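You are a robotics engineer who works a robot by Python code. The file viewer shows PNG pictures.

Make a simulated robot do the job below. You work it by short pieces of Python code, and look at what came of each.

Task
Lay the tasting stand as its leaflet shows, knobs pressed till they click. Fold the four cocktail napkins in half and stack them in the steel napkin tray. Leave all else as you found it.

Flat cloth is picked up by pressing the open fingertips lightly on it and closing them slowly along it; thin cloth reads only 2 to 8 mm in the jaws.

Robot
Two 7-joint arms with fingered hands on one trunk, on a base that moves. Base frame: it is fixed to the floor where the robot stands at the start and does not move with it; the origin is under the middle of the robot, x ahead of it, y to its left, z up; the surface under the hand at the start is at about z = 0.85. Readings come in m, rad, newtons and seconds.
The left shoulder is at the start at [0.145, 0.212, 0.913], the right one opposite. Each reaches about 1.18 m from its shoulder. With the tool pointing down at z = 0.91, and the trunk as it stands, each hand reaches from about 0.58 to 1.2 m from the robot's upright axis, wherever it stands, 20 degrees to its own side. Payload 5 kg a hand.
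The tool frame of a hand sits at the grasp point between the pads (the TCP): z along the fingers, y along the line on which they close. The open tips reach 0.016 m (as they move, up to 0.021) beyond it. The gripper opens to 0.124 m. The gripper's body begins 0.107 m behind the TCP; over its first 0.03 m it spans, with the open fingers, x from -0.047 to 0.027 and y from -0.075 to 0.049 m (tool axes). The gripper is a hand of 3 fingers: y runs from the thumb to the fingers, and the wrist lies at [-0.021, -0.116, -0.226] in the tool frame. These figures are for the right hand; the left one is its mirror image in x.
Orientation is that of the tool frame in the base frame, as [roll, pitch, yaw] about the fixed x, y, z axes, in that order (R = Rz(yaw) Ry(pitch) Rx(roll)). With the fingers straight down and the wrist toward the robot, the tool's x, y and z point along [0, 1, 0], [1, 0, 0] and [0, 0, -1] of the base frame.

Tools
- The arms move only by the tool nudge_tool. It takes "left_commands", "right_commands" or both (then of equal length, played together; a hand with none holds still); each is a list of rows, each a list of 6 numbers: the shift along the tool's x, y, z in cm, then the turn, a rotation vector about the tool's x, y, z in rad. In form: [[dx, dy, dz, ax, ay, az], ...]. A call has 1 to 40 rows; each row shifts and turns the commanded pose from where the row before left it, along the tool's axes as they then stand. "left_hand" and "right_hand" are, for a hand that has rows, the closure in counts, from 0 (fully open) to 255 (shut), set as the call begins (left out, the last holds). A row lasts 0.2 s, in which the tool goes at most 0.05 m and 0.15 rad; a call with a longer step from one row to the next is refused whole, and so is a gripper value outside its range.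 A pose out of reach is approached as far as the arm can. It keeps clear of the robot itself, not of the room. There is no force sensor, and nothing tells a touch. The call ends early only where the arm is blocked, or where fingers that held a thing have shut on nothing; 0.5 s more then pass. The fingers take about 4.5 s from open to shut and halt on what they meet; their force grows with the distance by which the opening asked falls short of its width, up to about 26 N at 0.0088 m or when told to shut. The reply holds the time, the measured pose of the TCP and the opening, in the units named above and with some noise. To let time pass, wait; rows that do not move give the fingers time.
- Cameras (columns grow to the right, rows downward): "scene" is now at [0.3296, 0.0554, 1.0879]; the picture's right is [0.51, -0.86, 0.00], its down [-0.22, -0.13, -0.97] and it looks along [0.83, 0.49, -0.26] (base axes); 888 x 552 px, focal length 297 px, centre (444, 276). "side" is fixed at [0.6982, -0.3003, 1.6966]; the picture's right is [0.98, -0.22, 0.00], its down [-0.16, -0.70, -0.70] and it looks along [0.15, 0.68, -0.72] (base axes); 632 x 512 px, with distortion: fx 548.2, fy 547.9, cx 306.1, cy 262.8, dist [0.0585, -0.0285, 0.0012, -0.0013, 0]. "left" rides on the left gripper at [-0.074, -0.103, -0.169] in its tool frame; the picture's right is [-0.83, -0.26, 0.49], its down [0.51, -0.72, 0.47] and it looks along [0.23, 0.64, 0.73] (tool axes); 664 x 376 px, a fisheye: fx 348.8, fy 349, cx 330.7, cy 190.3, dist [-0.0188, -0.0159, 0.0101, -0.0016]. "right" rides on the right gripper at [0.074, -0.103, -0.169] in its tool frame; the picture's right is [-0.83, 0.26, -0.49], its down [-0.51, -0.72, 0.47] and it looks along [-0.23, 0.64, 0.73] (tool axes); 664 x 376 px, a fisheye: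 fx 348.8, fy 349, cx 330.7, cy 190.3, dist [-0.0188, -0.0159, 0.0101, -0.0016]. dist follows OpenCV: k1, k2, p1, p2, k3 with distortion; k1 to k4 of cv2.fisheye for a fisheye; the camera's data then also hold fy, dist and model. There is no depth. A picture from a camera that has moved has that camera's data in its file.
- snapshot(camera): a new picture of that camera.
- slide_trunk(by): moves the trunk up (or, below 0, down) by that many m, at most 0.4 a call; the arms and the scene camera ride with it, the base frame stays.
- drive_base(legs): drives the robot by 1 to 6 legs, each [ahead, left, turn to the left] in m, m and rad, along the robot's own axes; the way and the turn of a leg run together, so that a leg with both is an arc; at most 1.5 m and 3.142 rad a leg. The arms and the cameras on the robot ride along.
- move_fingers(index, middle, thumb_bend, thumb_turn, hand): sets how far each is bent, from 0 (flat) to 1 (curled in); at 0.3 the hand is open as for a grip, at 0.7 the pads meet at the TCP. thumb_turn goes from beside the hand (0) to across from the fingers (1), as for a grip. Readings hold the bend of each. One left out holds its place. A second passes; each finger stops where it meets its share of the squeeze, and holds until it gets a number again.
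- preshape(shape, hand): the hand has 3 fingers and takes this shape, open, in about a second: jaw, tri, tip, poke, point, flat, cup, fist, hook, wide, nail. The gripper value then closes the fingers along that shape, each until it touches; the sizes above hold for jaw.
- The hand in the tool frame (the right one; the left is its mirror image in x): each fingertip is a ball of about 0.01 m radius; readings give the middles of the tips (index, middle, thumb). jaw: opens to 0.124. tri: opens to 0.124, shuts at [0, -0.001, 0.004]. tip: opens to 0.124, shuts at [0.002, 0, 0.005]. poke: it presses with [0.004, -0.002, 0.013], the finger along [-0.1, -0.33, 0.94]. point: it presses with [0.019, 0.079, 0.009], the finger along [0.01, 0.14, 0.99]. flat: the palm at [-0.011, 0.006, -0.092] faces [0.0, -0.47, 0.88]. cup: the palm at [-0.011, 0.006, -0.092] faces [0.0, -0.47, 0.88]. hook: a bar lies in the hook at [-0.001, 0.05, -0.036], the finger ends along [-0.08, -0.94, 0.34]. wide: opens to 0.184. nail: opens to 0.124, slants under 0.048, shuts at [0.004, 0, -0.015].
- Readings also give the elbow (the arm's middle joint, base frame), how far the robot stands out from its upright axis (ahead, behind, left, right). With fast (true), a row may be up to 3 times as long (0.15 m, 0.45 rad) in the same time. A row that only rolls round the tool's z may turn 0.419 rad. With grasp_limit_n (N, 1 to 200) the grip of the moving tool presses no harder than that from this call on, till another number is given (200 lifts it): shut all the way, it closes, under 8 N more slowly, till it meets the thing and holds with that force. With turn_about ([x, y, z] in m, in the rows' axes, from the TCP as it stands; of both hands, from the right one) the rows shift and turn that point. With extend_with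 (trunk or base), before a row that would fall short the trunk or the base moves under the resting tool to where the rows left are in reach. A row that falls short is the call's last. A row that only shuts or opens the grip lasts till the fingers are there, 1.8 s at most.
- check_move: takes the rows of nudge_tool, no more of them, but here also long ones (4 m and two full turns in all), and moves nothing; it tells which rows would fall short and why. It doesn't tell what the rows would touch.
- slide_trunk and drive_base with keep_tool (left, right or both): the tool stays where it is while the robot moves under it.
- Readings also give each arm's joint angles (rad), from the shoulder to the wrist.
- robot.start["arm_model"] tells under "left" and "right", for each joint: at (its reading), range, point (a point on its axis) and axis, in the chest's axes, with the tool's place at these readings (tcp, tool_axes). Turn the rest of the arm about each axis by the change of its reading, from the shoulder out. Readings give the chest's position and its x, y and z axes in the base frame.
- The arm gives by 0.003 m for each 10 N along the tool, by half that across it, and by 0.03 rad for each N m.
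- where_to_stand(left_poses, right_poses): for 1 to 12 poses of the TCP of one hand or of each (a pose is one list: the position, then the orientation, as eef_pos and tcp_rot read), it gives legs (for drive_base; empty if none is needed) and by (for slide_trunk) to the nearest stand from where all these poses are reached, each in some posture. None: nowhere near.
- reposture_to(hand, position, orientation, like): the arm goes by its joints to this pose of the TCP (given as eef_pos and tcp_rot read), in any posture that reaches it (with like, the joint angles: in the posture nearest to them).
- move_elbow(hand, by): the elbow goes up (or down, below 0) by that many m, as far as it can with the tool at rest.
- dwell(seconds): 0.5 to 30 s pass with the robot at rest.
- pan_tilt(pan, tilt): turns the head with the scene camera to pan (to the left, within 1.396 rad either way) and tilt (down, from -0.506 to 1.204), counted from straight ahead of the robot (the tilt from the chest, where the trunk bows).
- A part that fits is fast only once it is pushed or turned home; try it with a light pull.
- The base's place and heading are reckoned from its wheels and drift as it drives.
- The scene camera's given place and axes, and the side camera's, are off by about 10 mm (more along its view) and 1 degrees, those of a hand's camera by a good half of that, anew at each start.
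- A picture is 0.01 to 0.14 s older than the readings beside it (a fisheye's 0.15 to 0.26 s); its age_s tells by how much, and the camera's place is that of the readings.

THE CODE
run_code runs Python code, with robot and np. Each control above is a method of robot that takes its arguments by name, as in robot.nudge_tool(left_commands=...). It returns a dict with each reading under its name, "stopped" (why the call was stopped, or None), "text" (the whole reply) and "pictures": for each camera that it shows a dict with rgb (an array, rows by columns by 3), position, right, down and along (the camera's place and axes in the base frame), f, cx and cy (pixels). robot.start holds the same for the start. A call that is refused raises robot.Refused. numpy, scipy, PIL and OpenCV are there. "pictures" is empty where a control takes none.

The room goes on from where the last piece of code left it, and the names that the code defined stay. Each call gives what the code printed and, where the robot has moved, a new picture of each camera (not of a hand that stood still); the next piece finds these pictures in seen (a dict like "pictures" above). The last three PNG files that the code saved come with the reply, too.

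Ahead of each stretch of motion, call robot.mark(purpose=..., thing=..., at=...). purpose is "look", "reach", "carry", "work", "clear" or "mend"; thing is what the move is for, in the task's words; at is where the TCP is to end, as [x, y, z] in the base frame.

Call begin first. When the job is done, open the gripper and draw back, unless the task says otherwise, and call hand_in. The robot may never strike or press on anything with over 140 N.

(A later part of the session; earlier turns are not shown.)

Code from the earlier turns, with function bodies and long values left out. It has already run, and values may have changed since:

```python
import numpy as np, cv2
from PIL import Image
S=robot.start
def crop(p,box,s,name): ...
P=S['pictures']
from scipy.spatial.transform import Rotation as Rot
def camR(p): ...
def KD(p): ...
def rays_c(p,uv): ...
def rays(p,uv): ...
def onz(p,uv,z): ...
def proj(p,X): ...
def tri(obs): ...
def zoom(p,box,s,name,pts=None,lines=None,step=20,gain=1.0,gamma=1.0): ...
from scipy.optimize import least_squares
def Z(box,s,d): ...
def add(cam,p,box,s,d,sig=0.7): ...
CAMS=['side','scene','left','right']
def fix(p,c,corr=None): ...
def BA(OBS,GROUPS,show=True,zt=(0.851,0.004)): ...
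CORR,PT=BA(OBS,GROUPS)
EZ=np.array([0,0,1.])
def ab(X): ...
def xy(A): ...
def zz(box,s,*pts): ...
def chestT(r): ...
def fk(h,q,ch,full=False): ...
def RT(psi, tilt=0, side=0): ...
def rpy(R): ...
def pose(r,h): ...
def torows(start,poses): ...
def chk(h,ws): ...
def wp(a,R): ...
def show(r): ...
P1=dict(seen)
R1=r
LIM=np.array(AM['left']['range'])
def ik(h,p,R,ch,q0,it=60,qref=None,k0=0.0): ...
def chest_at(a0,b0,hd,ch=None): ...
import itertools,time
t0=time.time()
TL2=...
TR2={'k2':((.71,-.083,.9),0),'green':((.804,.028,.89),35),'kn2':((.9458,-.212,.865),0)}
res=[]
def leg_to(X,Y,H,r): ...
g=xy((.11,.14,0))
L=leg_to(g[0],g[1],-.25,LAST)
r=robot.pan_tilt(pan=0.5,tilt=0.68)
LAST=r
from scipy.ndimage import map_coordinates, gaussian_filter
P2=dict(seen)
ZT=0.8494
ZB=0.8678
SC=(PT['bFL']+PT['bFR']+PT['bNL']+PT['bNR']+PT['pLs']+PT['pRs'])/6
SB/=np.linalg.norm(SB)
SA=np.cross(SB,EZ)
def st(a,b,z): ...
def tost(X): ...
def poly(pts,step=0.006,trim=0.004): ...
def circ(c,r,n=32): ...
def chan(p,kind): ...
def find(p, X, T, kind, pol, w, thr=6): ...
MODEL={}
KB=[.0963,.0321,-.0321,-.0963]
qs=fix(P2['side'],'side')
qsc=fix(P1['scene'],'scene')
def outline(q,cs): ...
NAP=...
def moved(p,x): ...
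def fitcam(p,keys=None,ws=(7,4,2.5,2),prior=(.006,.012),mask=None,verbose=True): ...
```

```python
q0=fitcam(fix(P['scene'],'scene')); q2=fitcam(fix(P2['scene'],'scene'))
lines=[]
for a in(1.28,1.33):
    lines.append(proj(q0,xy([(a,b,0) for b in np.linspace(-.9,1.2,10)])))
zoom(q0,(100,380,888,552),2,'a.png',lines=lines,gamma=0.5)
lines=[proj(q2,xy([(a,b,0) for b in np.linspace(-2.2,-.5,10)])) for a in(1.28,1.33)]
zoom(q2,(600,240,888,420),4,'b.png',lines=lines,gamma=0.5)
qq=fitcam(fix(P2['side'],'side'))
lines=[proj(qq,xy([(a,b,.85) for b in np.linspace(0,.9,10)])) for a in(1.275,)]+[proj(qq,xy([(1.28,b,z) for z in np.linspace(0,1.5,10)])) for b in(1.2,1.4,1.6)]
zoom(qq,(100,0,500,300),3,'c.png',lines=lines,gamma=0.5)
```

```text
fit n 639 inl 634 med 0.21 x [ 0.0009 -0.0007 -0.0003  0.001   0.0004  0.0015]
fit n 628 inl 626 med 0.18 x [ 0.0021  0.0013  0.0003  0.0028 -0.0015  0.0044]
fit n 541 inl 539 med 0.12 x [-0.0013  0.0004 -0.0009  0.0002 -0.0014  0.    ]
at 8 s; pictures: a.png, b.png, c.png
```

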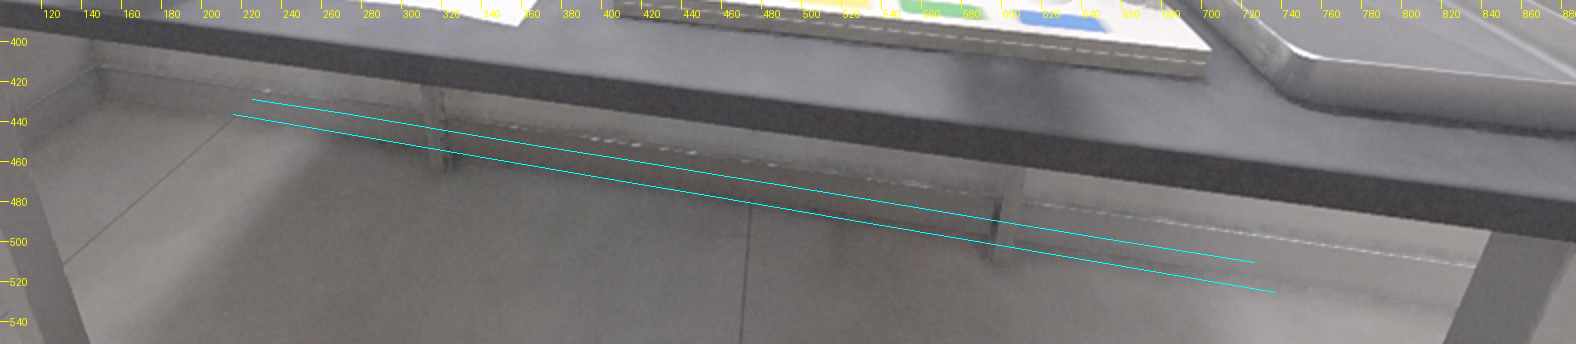

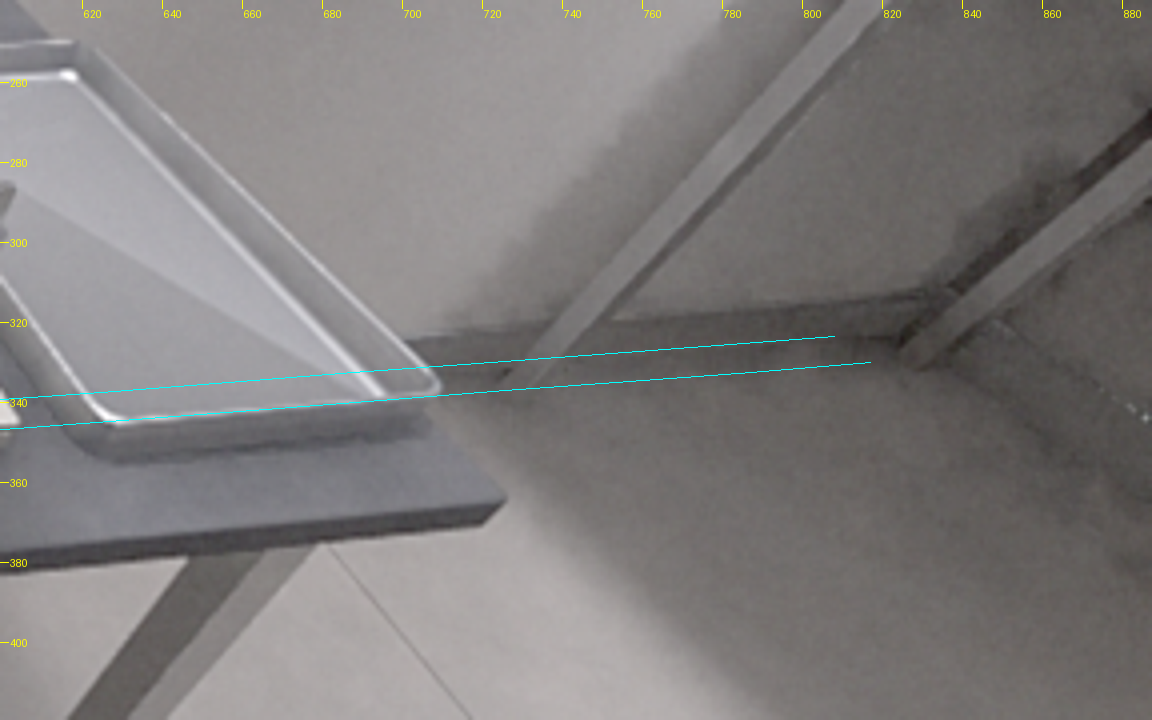

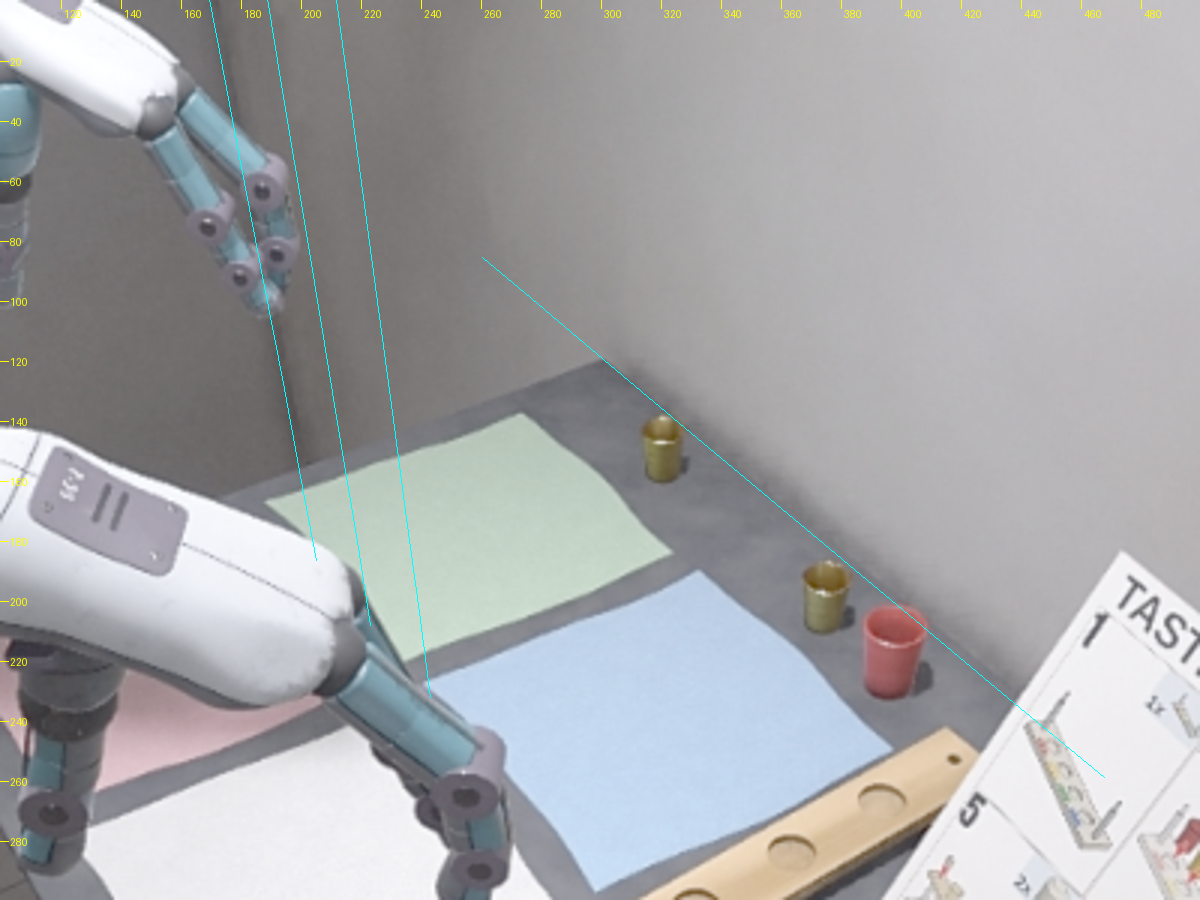

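```python
from scipy.spatial.transform import Slerp
def dense(start,wps,blend=0.04):
    ps=[np.array(start[0],float)]+[np.array(w[0],float) for w in wps]; Rs=[start[1]]+[w[1] for w in wps]
    rv=[Rot.from_matrix(R) for R in Rs]
    sl=Slerp(np.arange(len(ps)),Rot.concatenate(rv))
    L=[max(np.linalg.norm(b-a),1e-6) for a,b in zip(ps,ps[1:])]
    lin=lambda s:(lambda i:ps[i]+(ps[i+1]-ps[i])*(s-i))(min(int(s),len(ps)-2))
    out=[]; s0=0; n=len(ps)-1
    for i in range(1,n+1):
        bl=(wps[i-1][2] if len(wps[i-1])>2 else blend) if i<n else 0
        f1=min(bl/L[i-1],.5) if i<n else 0; f2=min(bl/L[i],.5) if i<n else 0
        for s in np.linspace(s0,i-f1,40): out.append((lin(s),sl(s)))
        if i<n and bl>0:
            A,B,C=lin(i-f1),ps[i],lin(i+f2); ra,rc=sl(i-f1),sl(i+f2); va=(rv[i].inv()*ra).as_rotvec(); vc=(rv[i].inv()*rc).as_rotvec()
            for t in np.linspace(0,1,30)[1:-1]: out.append(((1-t)**2*A+2*t*(1-t)*B+t*t*C, rv[i]*Rot.from_rotvec((1-t)**2*va+t*t*vc)))
        s0=i+f2
    return np.array([o[0] for o in out]),Rot.concatenate([o[1] for o in out])
def plan(start,wps,v=0.046,w=0.135,blend=0.04,up=2.5,down=3.5,n=None):
    Pp,Rr=dense(start,wps,blend)
    ds=np.maximum(np.linalg.norm(np.diff(Pp,axis=0),axis=1)/v,(Rr[:-1].inv()*Rr[1:]).magnitude()/w)+1e-9
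    s=np.r_[0,np.cumsum(ds)]; N=int(np.ceil(s[-1]+(up+down)/2)); N=max(N,n or 0,2)
    t=np.linspace(0,N,400); vel=np.minimum(1,np.minimum(t/up,(N-t)/down)); cum=np.r_[0,np.cumsum((vel[1:]+vel[:-1])/2)]; cum*=s[-1]/cum[-1]
    sk=np.clip(np.interp(np.arange(1,N+1),t,cum),0,s[-1])
    return list(zip(np.stack([np.interp(sk,s,Pp[:,k]) for k in range(3)],1),Slerp(s,Rr)(sk).as_matrix()))
CMD={h:pose(LAST,h) for h in('left','right')}
def run(pl,grip=None,start=None,check=True,dry=False,**kw):
    global LAST
    N=max(len(v) for v in pl.values()); a={}
    for h,v in pl.items():
        v=list(v)+[v[-1]]*(N-len(v)); a[h+'_commands']=torows(start[h] if start else CMD[h],v)
    if check or dry:
        c=robot.check_move(**a)
        if 'fall short' in c['text'] or dry:
            print('CHECK',N,c['text']); return None
    for h,g in (grip or {}).items(): a[h+'_hand']=int(g)
    r=robot.nudge_tool(**a,**kw); LAST=r
    for h,v in pl.items():
        CMD[h]=v[-1]; p,R=pose(r,h)
        print(h,'n',N,'t',r['t'],'at',ab(p),'err mm',np.round(ab(p-v[-1][0])*1e3,1),'rot',np.round(ab(Rot.from_matrix(R@v[-1][1].T).as_rotvec()),3),'gap',r[h+'_finger_gap'],'elbow',np.round(ab(r[h+'_elbow']),2),'q',r[h+'_joint angles'])
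    if r['stopped']: print('STOPPED',r['stopped'])
    return r
def sync(*hs):
    for h in hs or('left','right'): CMD[h]=pose(LAST,h)
def go(left=None,right=None,grip=None,pk=None,together=True,**kw):
    pk=pk or {}; W={h:w for h,w in(('left',left),('right',right)) if w}
    pl={h:plan(CMD[h],w,**pk) for h,w in W.items()}
    if together and len(pl)>1:
        n=max(len(v) for v in pl.values()); pl={h:plan(CMD[h],w,**{**pk,'n':n}) for h,w in W.items()}
    return run(pl,grip,**kw)
def mark(pu,th,at): robot.mark(purpose=pu,thing=th,at=[float(round(v,4)) for v in at])
def up(X,z): return np.array([X[0],X[1],z])
mark('reach','yellow cup and red cup',up(PT['yellow'],.95))
r=go(left=[(xy((1.15,.19,1.04)),RT(-35)),(xy((1.195,.1635,.955)),RT(-35))],right=[(up(PT['yellow'],1.03),RT(-25)),(up(PT['yellow'],.95),RT(-25))],grip={'left':110,'right':110},pk=dict(blend=.07))
if r: print(r['left_fingertips'],r['right_fingertips'],r['chest position'],r['robot x, y, heading'])
```

```text
left n 15 t 11.0 at [1.1951 0.1637 0.9545] err mm [ 0.1  0.2 -0.5] rot [-0.001  0.002 -0.004] gap 0.071 elbow [0.73 0.46 1.25] q [-0.639, 2.103, 0.944, 1.108, 1.915, -0.749, -0.058]
right n 15 t 11.0 at [ 0.8453 -0.0855  0.9503] err mm [-0.8  0.1  0.3] rot [-0.001 -0.001 -0.004] gap 0.071 elbow [ 0.43 -0.38  1.19] q [2.183, 0.159, -1.62, 1.66, 0.983, -1.4, 1.419]
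[[-0.0078, 0.0454, 0.0055], [0.015, 0.045, 0.0042], [0.0003, -0.0464, 0.0038]] [[0.0082, 0.0436, 0.0051], [-0.0146, 0.0448, 0.0051], [-0.0003, -0.0463, 0.0044]] [0.1166, 0.1524, 1.1795] [0.0517, 0.171, -0.241]
at 11 s; pictures: scene, right, left, side
```

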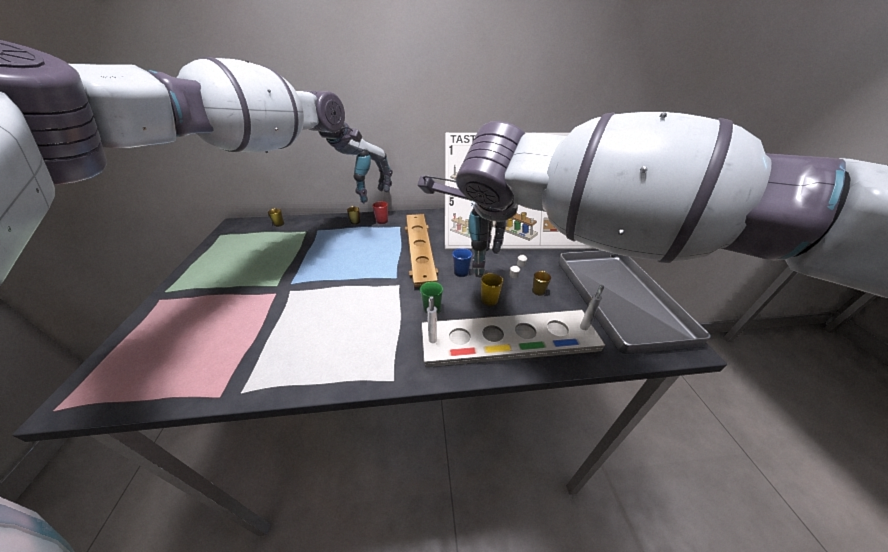

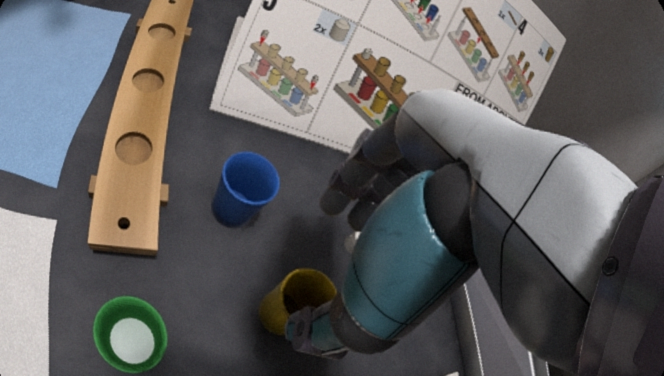

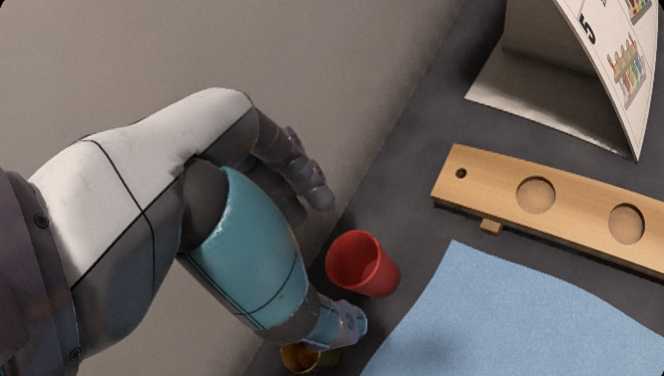

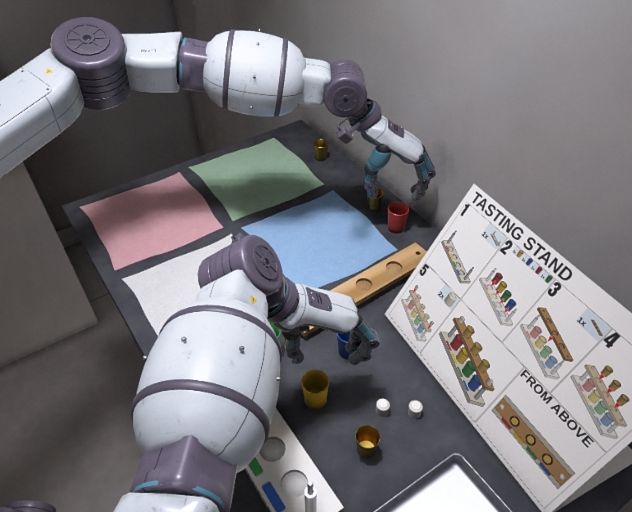

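```python
def look(cams=CAMS,src=None,**kw):
    src=src or seen; out={}
    for c in cams:
        if c in src:
            print(c,end=' '); out[c]=fitcam(fix(src[c],c),**kw)
    return out
def cone(c,r0,r1,h,axis=EZ,n=40):
    e1=np.cross(axis,[0,1,0.]); e1/=np.linalg.norm(e1); e2=np.cross(axis,e1); t=np.linspace(0,2*np.pi,n+1)[:,None]
    d=np.cos(t)*e1+np.sin(t)*e2
    return [c+r0*d,c+axis*h+r1*d]
CUP=(.0185,.0232,.0565); BR=(.0148,.0188,.044); KN=(.0113,.0113,.0205)
def things():
    L=[]
    for n in('green','yellow','blue','red'): L+=cone(up(PT[n],ZT),*CUP)
    for n in('br1','br2','br3'): L+=cone(up(PT[n],ZT),*BR)
    for n in('kn1','kn2'): L+=cone(up(PT[n],ZT),*KN)
    return L
def tips(r,h):
    p,R=pose(r,h); return p+np.array(r[h+'_fingertips'])@R.T
Q=look(); P3=dict(seen); R3=LAST
tp=np.vstack([tips(LAST,'left'),tips(LAST,'right')])
zoom(Q['side'],(260,140,460,470),4,'a.png',lines=[proj(Q['side'],l) for l in things()],pts=proj(Q['side'],tp))
zoom(Q['scene'],(330,170,620,370),5,'b.png',lines=[proj(Q['scene'],l) for l in things()],pts=proj(Q['scene'],tp))
zoom(Q['right'],(80,130,420,376),4,'c.png',lines=[proj(Q['right'],l) for l in things()],pts=proj(fix(seen['right'],'right'),tp[3:]),gamma=.7)
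```

```text
side fit n 369 inl 366 med 0.09 x [-0.0013  0.      0.     -0.0002 -0.0014  0.0001]
scene fit n 615 inl 615 med 0.2 x [ 0.0026  0.0015  0.0003  0.0025 -0.0002  0.0041]
left fit n 9 inl 9 med 0.14 x [ 0.0005  0.0002  0.0002 -0.0018 -0.0014  0.0119]
right fit n 45 inl 45 med 0.12 x [ 0.003   0.0005 -0.0002 -0.0009  0.0052  0.0059]
at 11 s; pictures: a.png, b.png, c.png
```

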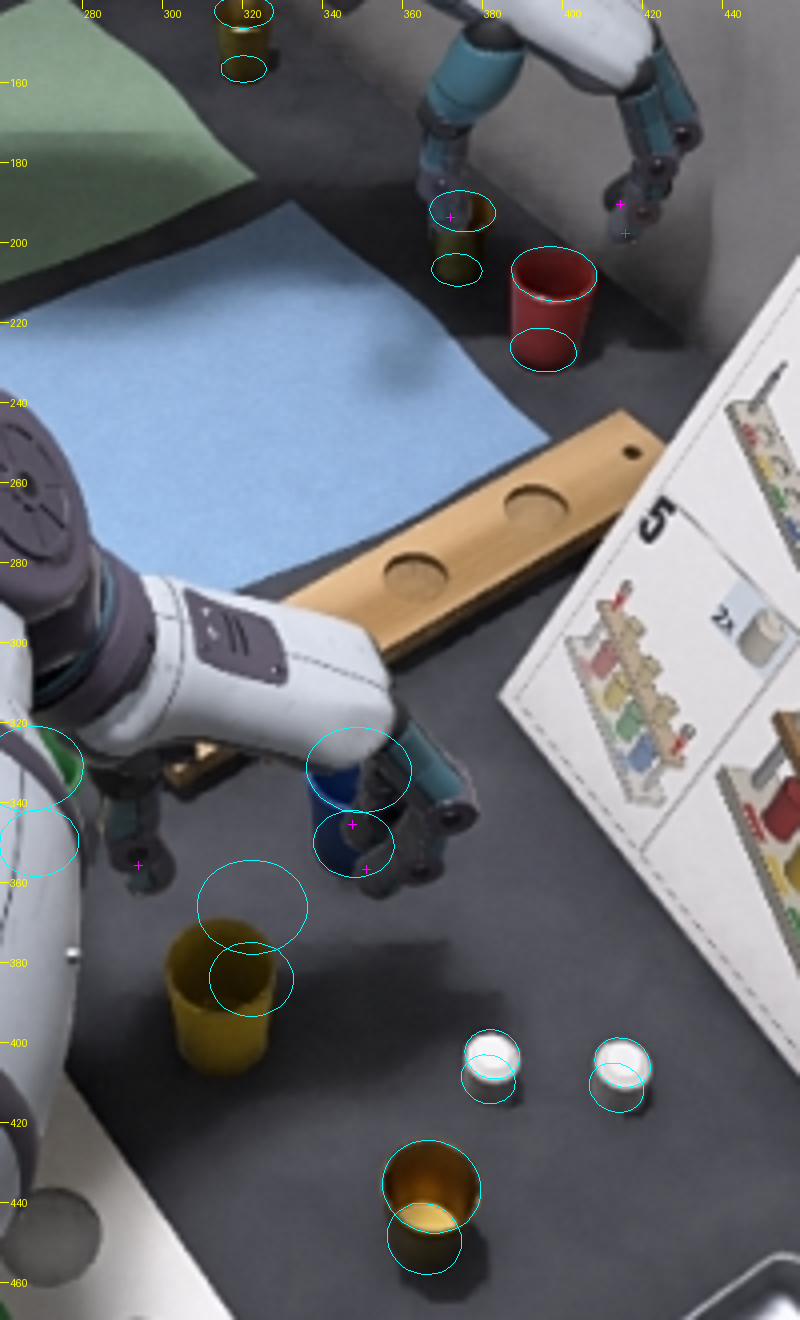

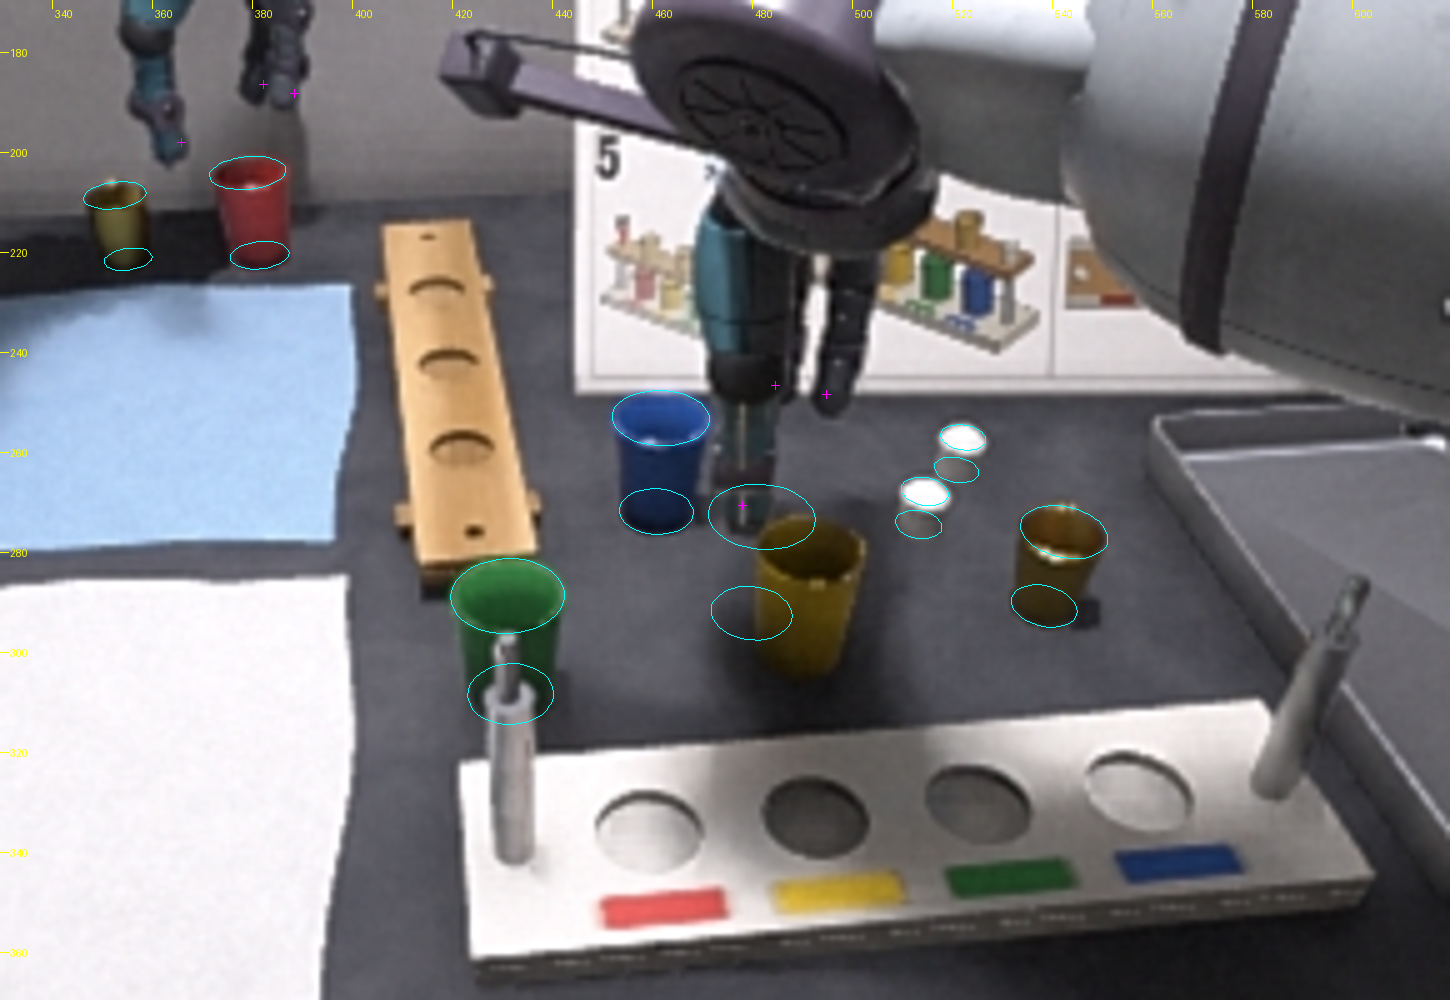

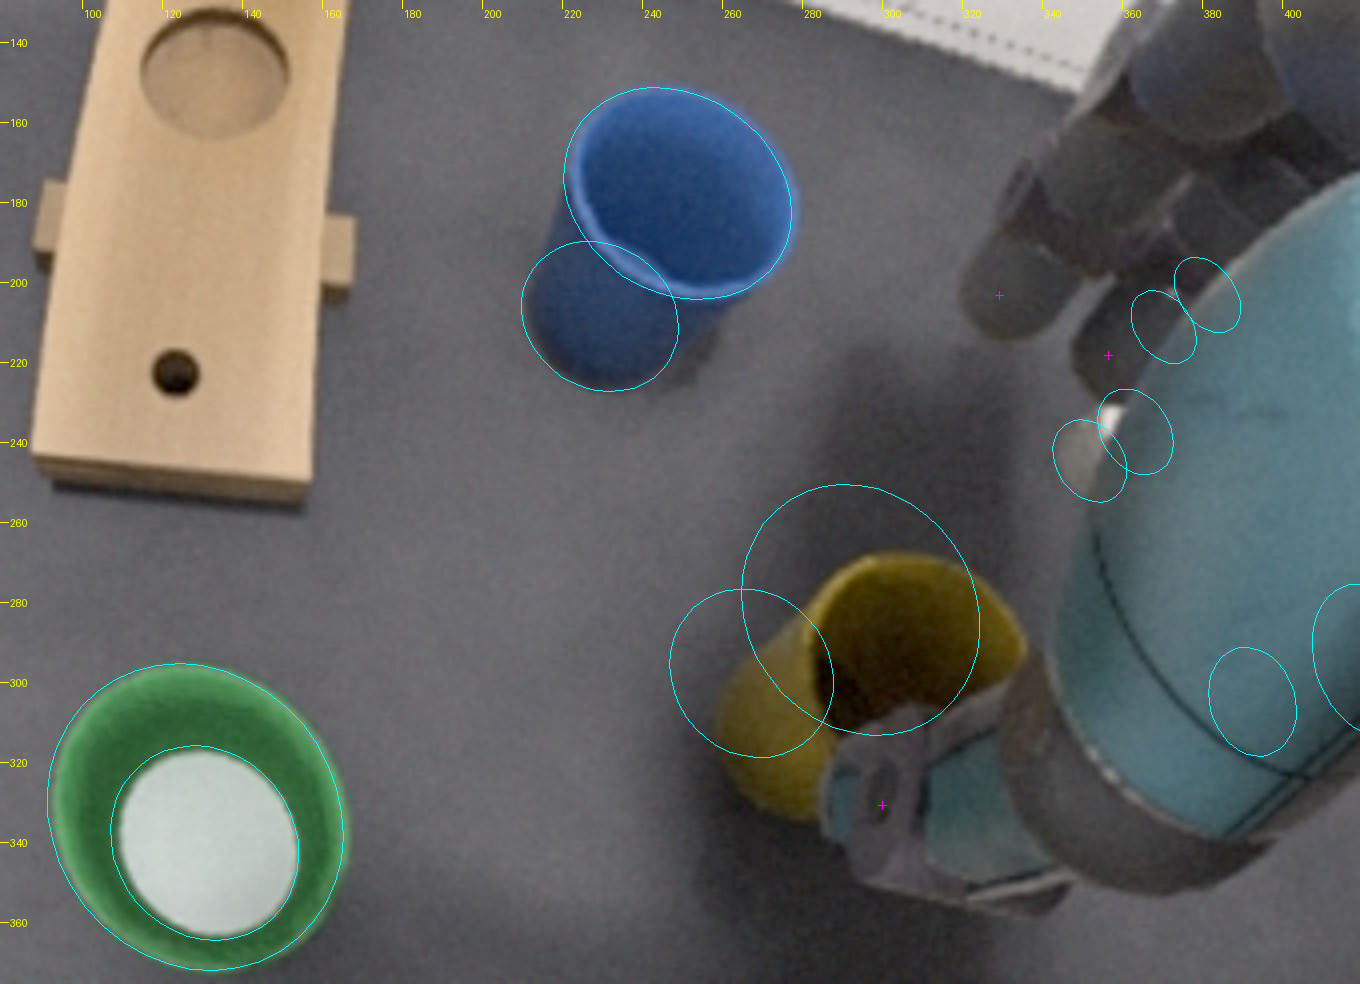

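```python
def snap(cams=CAMS):
    out={}
    for c in cams:
        r=robot.snapshot(camera=c); out[c]=r['pictures'][c]
    return out
N=snap(); print({c:N[c]['age_s'] for c in N})
Q=look(src=N)
zoom(Q['side'],(260,300,460,470),5,'a.png',lines=[proj(Q['side'],l) for l in things()])
zoom(Q['scene'],(410,230,620,370),6,'b.png',lines=[proj(Q['scene'],l) for l in things()])
zoom(Q['right'],(80,130,420,376),4,'c.png',lines=[proj(Q['right'],l) for l in things()],gamma=.7)
```

```text
{'side': 0.111, 'scene': 0.118, 'left': 0.208, 'right': 0.167}
side fit n 371 inl 367 med 0.09 x [-0.0013  0.0001 -0.     -0.0001 -0.0014  0.0002]
scene fit n 618 inl 618 med 0.18 x [ 0.0015  0.0015  0.0004  0.0025 -0.001   0.0042]
left fit n 9 inl 9 med 0.18 x [ 0.0003  0.0001  0.0003 -0.0017 -0.0013  0.014 ]
right fit n 45 inl 45 med 0.15 x [0.0018 0.0001 0.0004 0.0007 0.0043 0.0058]
at 11 s; pictures: a.png, b.png, c.png
```

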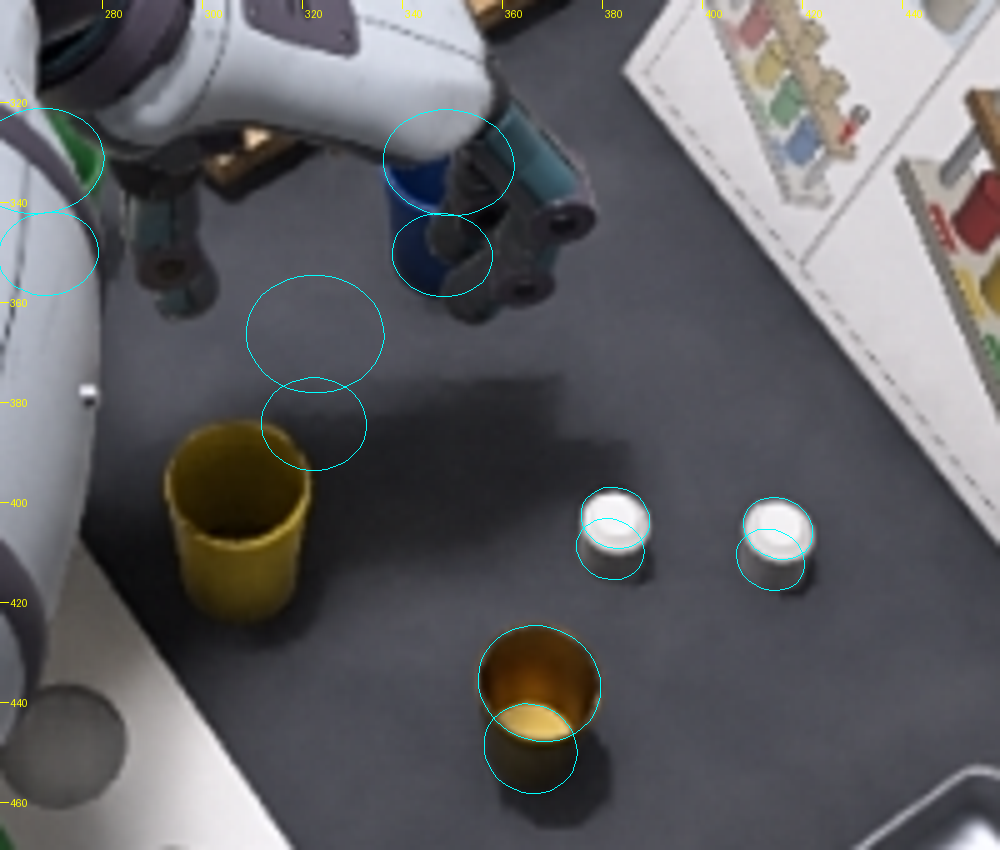

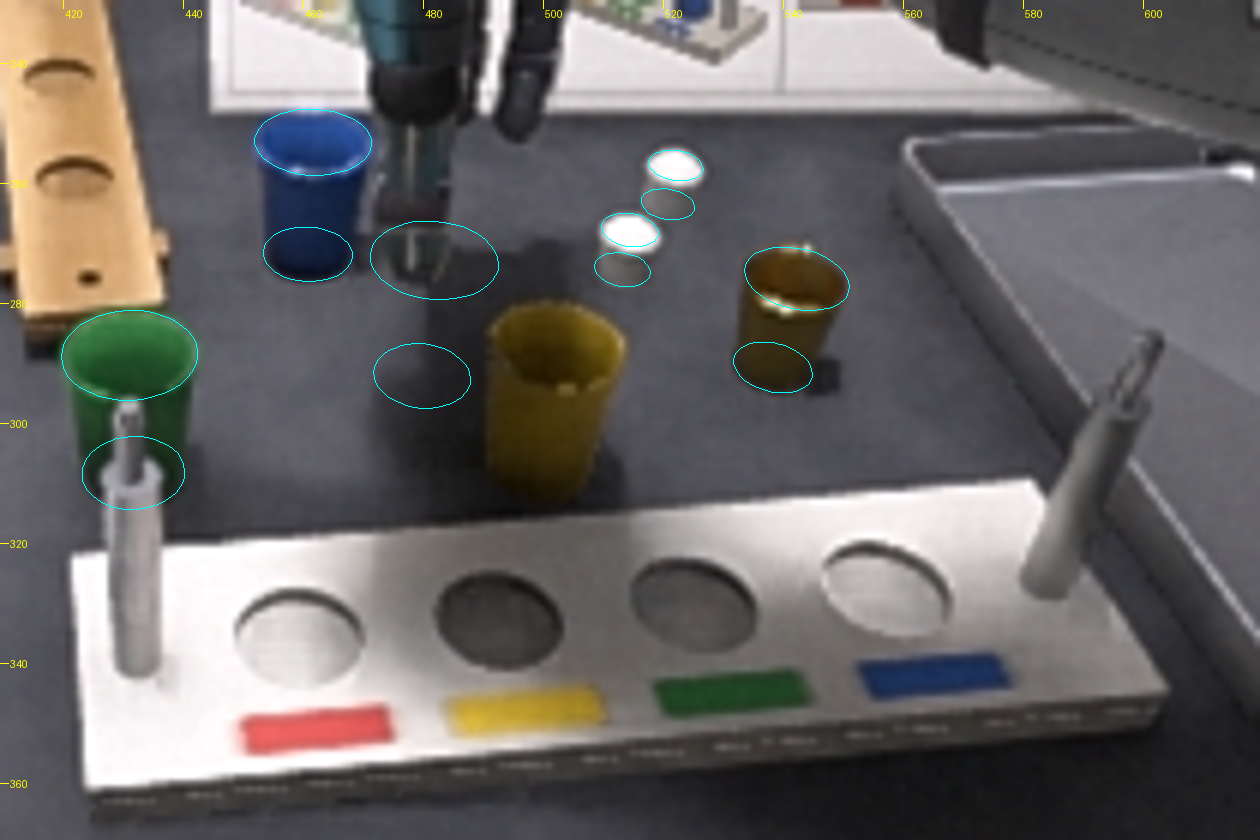

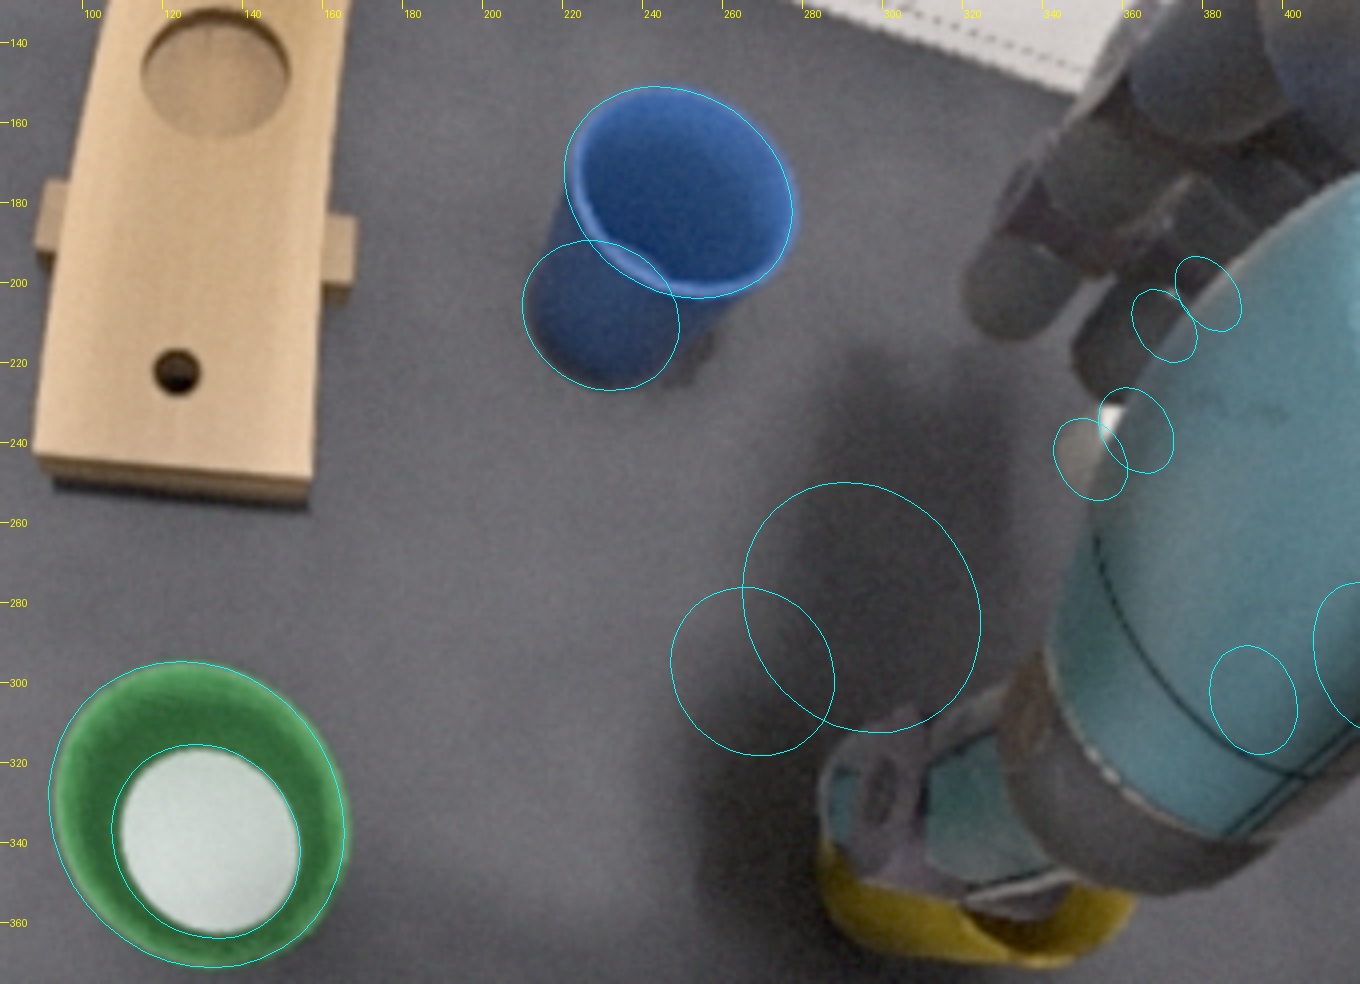

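```python
N=snap()
def refit(n,dims,Qs,uv0=None,cams=('side','scene')):
    pass
# shelf model where it lies
HC=(PT['shN']+PT['shF']+PT['s1']+PT['s2']+PT['s3'])/5; ZS=0.8741
HA=(PT['shF']-PT['shN'])+0.5*(PT['s3']-PT['s1']); HA[2]=0; HA/=np.linalg.norm(HA); HB=np.cross(EZ,HA)
for n in 'shN shF s1 s2 s3 scNL scNR scFL'.split(): print(n,np.round([(PT[n]-HC)@HA,(PT[n]-HC)@HB],4),end=' ')
print()
def shelf_curves(C,A,B):
    U=np.cross(A,B)
    out={'shelf':(*poly([C-.165*A-.027*B,C+.165*A-.027*B,C+.165*A+.027*B,C-.165*A+.027*B],.006),'v',1,10)}
    t=np.linspace(0,2*np.pi,24,endpoint=False)[:,None]; d=np.cos(t)*A+np.sin(t)*B; tt=-np.sin(t)*A+np.cos(t)*B
    for i,s in enumerate((-.0802,0,.0802)): out['sp%d'%i]=(C+s*A+.017*d,tt,'v',-1,10)
    for i,s in enumerate((-.1475,.1475)): out['sh%d'%i]=(C+s*A+.0048*d[::2],tt[::2],'v',-1,15)
    return out
MODEL.update(shelf_curves(up(HC,ZS),HA,HB))
DR=dict(yaw=0.0035,piv=np.array([0.37,0.1,0]),sh=np.array([0.0005,0.0015,0]))
def w_of(p,R=None):   # told -> world
    Rz=Rot.from_euler('z',DR['yaw']).as_matrix(); q=DR['piv']+DR['sh']+(np.array(p)-DR['piv'])@Rz.T
    return q if R is None else (q,Rz@R)
def t_of(p,R=None):
    Rz=Rot.from_euler('z',DR['yaw']).as_matrix(); q=DR['piv']+(np.array(p)-DR['piv']-DR['sh'])@Rz
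    return q if R is None else (q,Rz.T@R)
def wcam(p,c):
    q=fix(p,c)
    if c!='side':
        q['position'],R=w_of(q['position'],camR(q)); q['right'],q['down'],q['along']=R.T
    return q
def look(cams=CAMS,src=None,**kw):
    src=src or seen; out={}
    for c in cams:
        if c in src:
            print(c,end=' '); out[c]=fitcam(wcam(src[c],c),**kw)
    return out
Q=look(src=N,ws=(10,6,4,2.5,2))
X,e=tri([(Q['side'],zz((260,300),5,(238,485))[0]),(Q['scene'],zz((410,230),6,(557,343))[0])]); print(ab(X),e); PT['yellow']=up(X,.9058)
zoom(Q['side'],(260,350,400,470),5,'a.png',lines=[proj(Q['side'],l) for l in things()])
def balls(q,T,r=0.0095):
    L=[]
    for c in T:
        d=c-q['position']; d/=np.linalg.norm(d); L.append(proj(q,cone(c,r,r,0,d)[0]))
    return L
ql=fix(N['left'],'left')
zoom(Q['left'],(250,120,664,376),3.5,'b.png',lines=[proj(Q['left'],l) for l in things()]+balls(ql,tips(LAST,'left')),pts=Q['left']['_pts'],gamma=.7)
ims=[]
for h,box in(('left',(250,130,350,210)),('right',(320,130,420,210))):
    q=fix(P[h],h); ims.append(zoom(q,box,7,'c.png',lines=balls(q,tips(S,h)),gamma=.6))
Image.fromarray(np.hstack([np.array(i) for i in ims])).save('c.png')
```

```text
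shN [-0.1472  0.0001] shF [0.1478 0.0003] s1 [-0.0802  0.    ] s2 [-0.0003 -0.    ] s3 [ 0.08   -0.0004] scNL [-0.1658  0.0265] scNR [-0.1656 -0.027 ] scFL [0.165  0.0261] 
side fit n 494 inl 489 med 0.11 x [-0.0018  0.0003  0.0002 -0.0004 -0.002   0.0002]
scene fit n 825 inl 825 med 0.2 x [ 0.001   0.0003  0.0003  0.0024 -0.0015  0.0007]
left fit n 158 inl 157 med 0.2 x [ 0.0011  0.0036 -0.0002  0.0032  0.0056 -0.0032]
right fit n 222 inl 222 med 0.16 x [-0.0002  0.0011 -0.0009 -0.0096 -0.0052  0.0008]
[ 0.7943 -0.1188  0.9066] [array([ 0.2, -0.8]), array([0.4, 0.4])]
at 11 s; pictures: a.png, b.png, c.png
```

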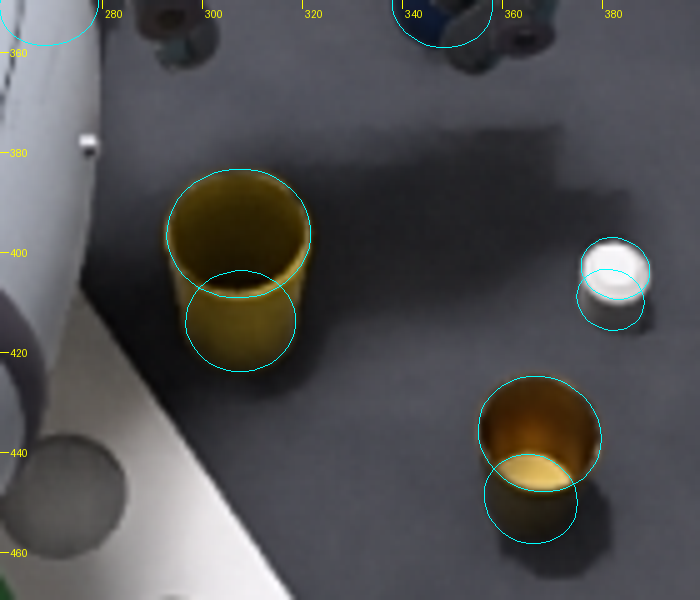

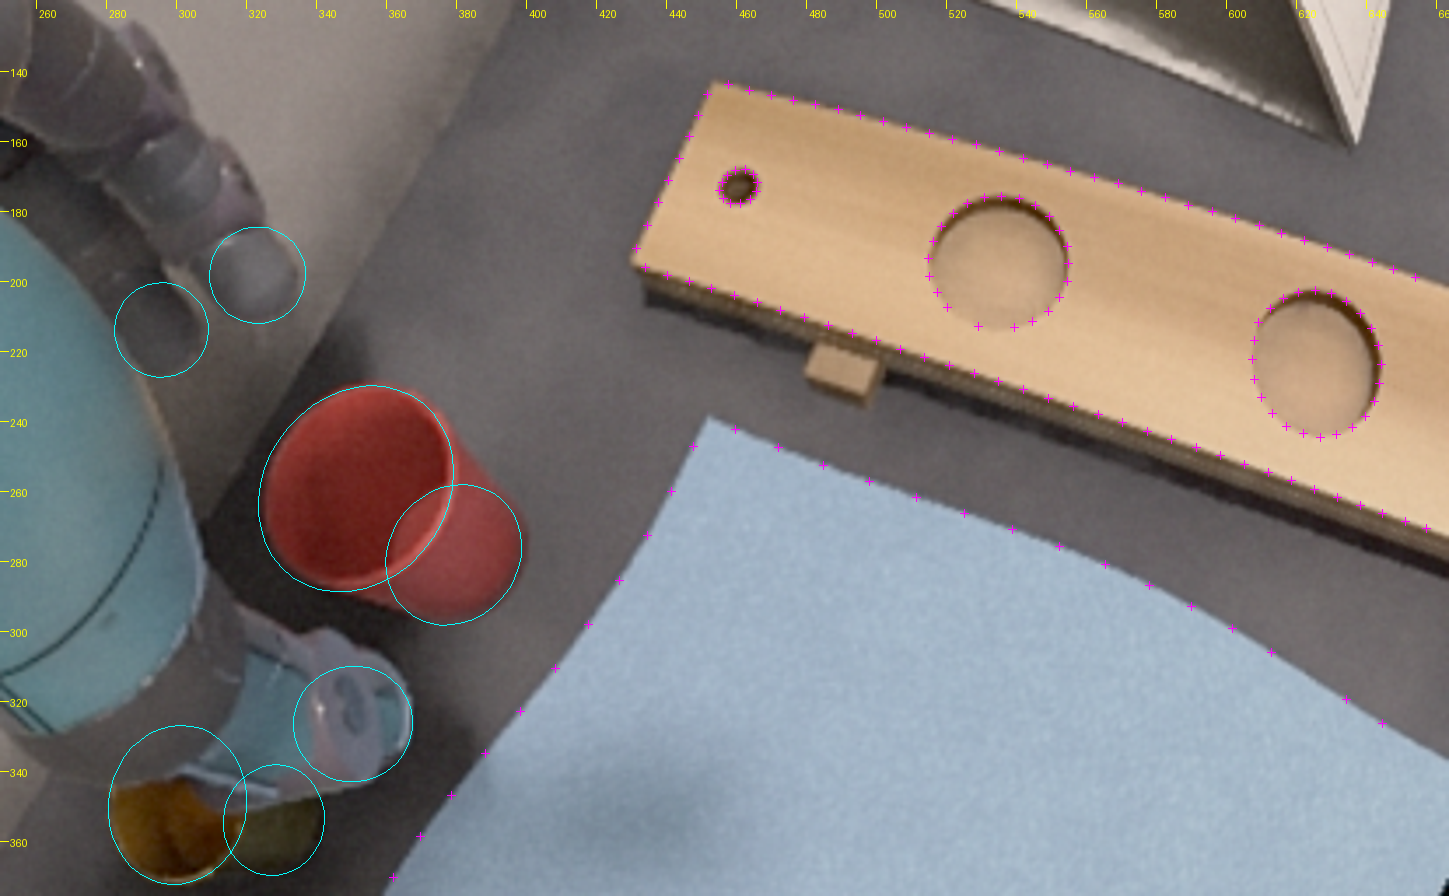

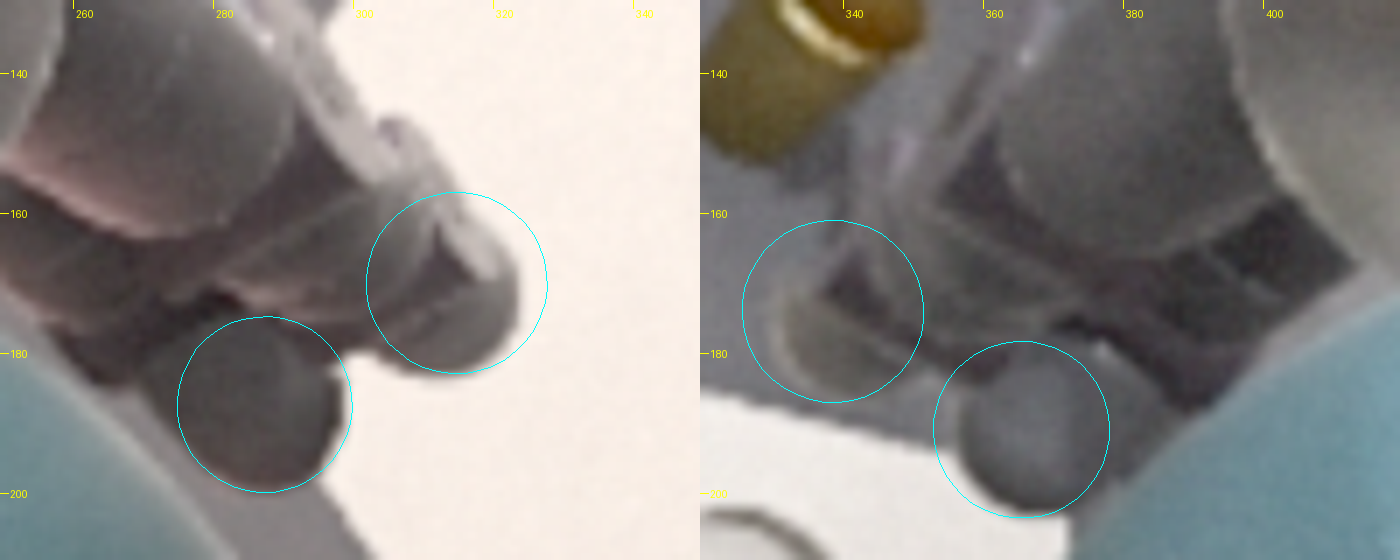

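```python
CORR['left'][0]+=0.0012; CORR['right'][0]-=0.0024; CORR['right'][1]+=0.0004
def truetool(h,qfit,praw,r=None):
    r=r or LAST; q0=fix(praw,h); p,R=pose(r,h)
    D=camR(qfit)@camR(q0).T
    return qfit['position']+D@(p-q0['position']),D@R
Q=look(src=N,ws=(10,6,4,2.5,2))
TT={h:truetool(h,Q[h],N[h]) for h in('left','right')}
for h in TT: print(h,'true-told mm',ab(TT[h][0]-pose(LAST,h)[0])*1e3,ab(Rot.from_matrix(TT[h][1]@pose(LAST,h)[1].T).as_rotvec()))
def onplane(q,uv,p0,n):
    r=rays(q,uv); t=((p0-q['position'])@n)/(r@n); return q['position']+r*t[:,None]
for h,x,pts in(('left',-.008,[(700,133),(672,168),(660,213),(678,60)]),('right',-.015,[(477,815),(443,872),(430,735)])):
    p,R=TT[h]; X=onplane(Q['side'],zz((260,140),4,*pts),p+x*R[:,0],R[:,0]); print(h,(X-p)@R)
L=[]
for h in TT: L+=balls(Q['side'],TT[h][0]+np.array(LAST[h+'_fingertips'])@TT[h][1].T)
zoom(Q['side'],(260,140,460,400),5,'a.png',lines=L,gamma=.7)
L=[]
for h in TT: L+=balls(Q['scene'],TT[h][0]+np.array(LAST[h+'_fingertips'])@TT[h][1].T)
zoom(Q['scene'],(330,150,520,300),7,'b.png',lines=L,gamma=.7)
```

```text
side fit n 494 inl 489 med 0.11 x [-0.0018  0.0003  0.0002 -0.0004 -0.002   0.0002]
scene fit n 825 inl 825 med 0.2 x [ 0.001   0.0003  0.0003  0.0024 -0.0015  0.0007]
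left fit n 158 inl 157 med 0.2 x [ 0.0017  0.0045  0.0004  0.0032  0.0055 -0.0032]
right fit n 222 inl 222 med 0.16 x [ 0.0006 -0.0008  0.0005 -0.0097 -0.0053  0.0008]
left true-told mm [ 2.6786  8.1897 -0.1291] [0.0049 0.0041 0.0003]
right true-told mm [1.8168 0.1392 1.7907] [-0.0109 -0.0016  0.0043]
left [[-0.008   0.078  -0.055 ]
 [-0.008   0.0673 -0.0325]
 [-0.008   0.0656 -0.0028]
 [-0.008   0.06   -0.0989]]
right [[-0.015   0.0868 -0.0206]
 [-0.015   0.0753  0.0161]
 [-0.015   0.0647 -0.0757]]
at 11 s; pictures: a.png, b.png
```

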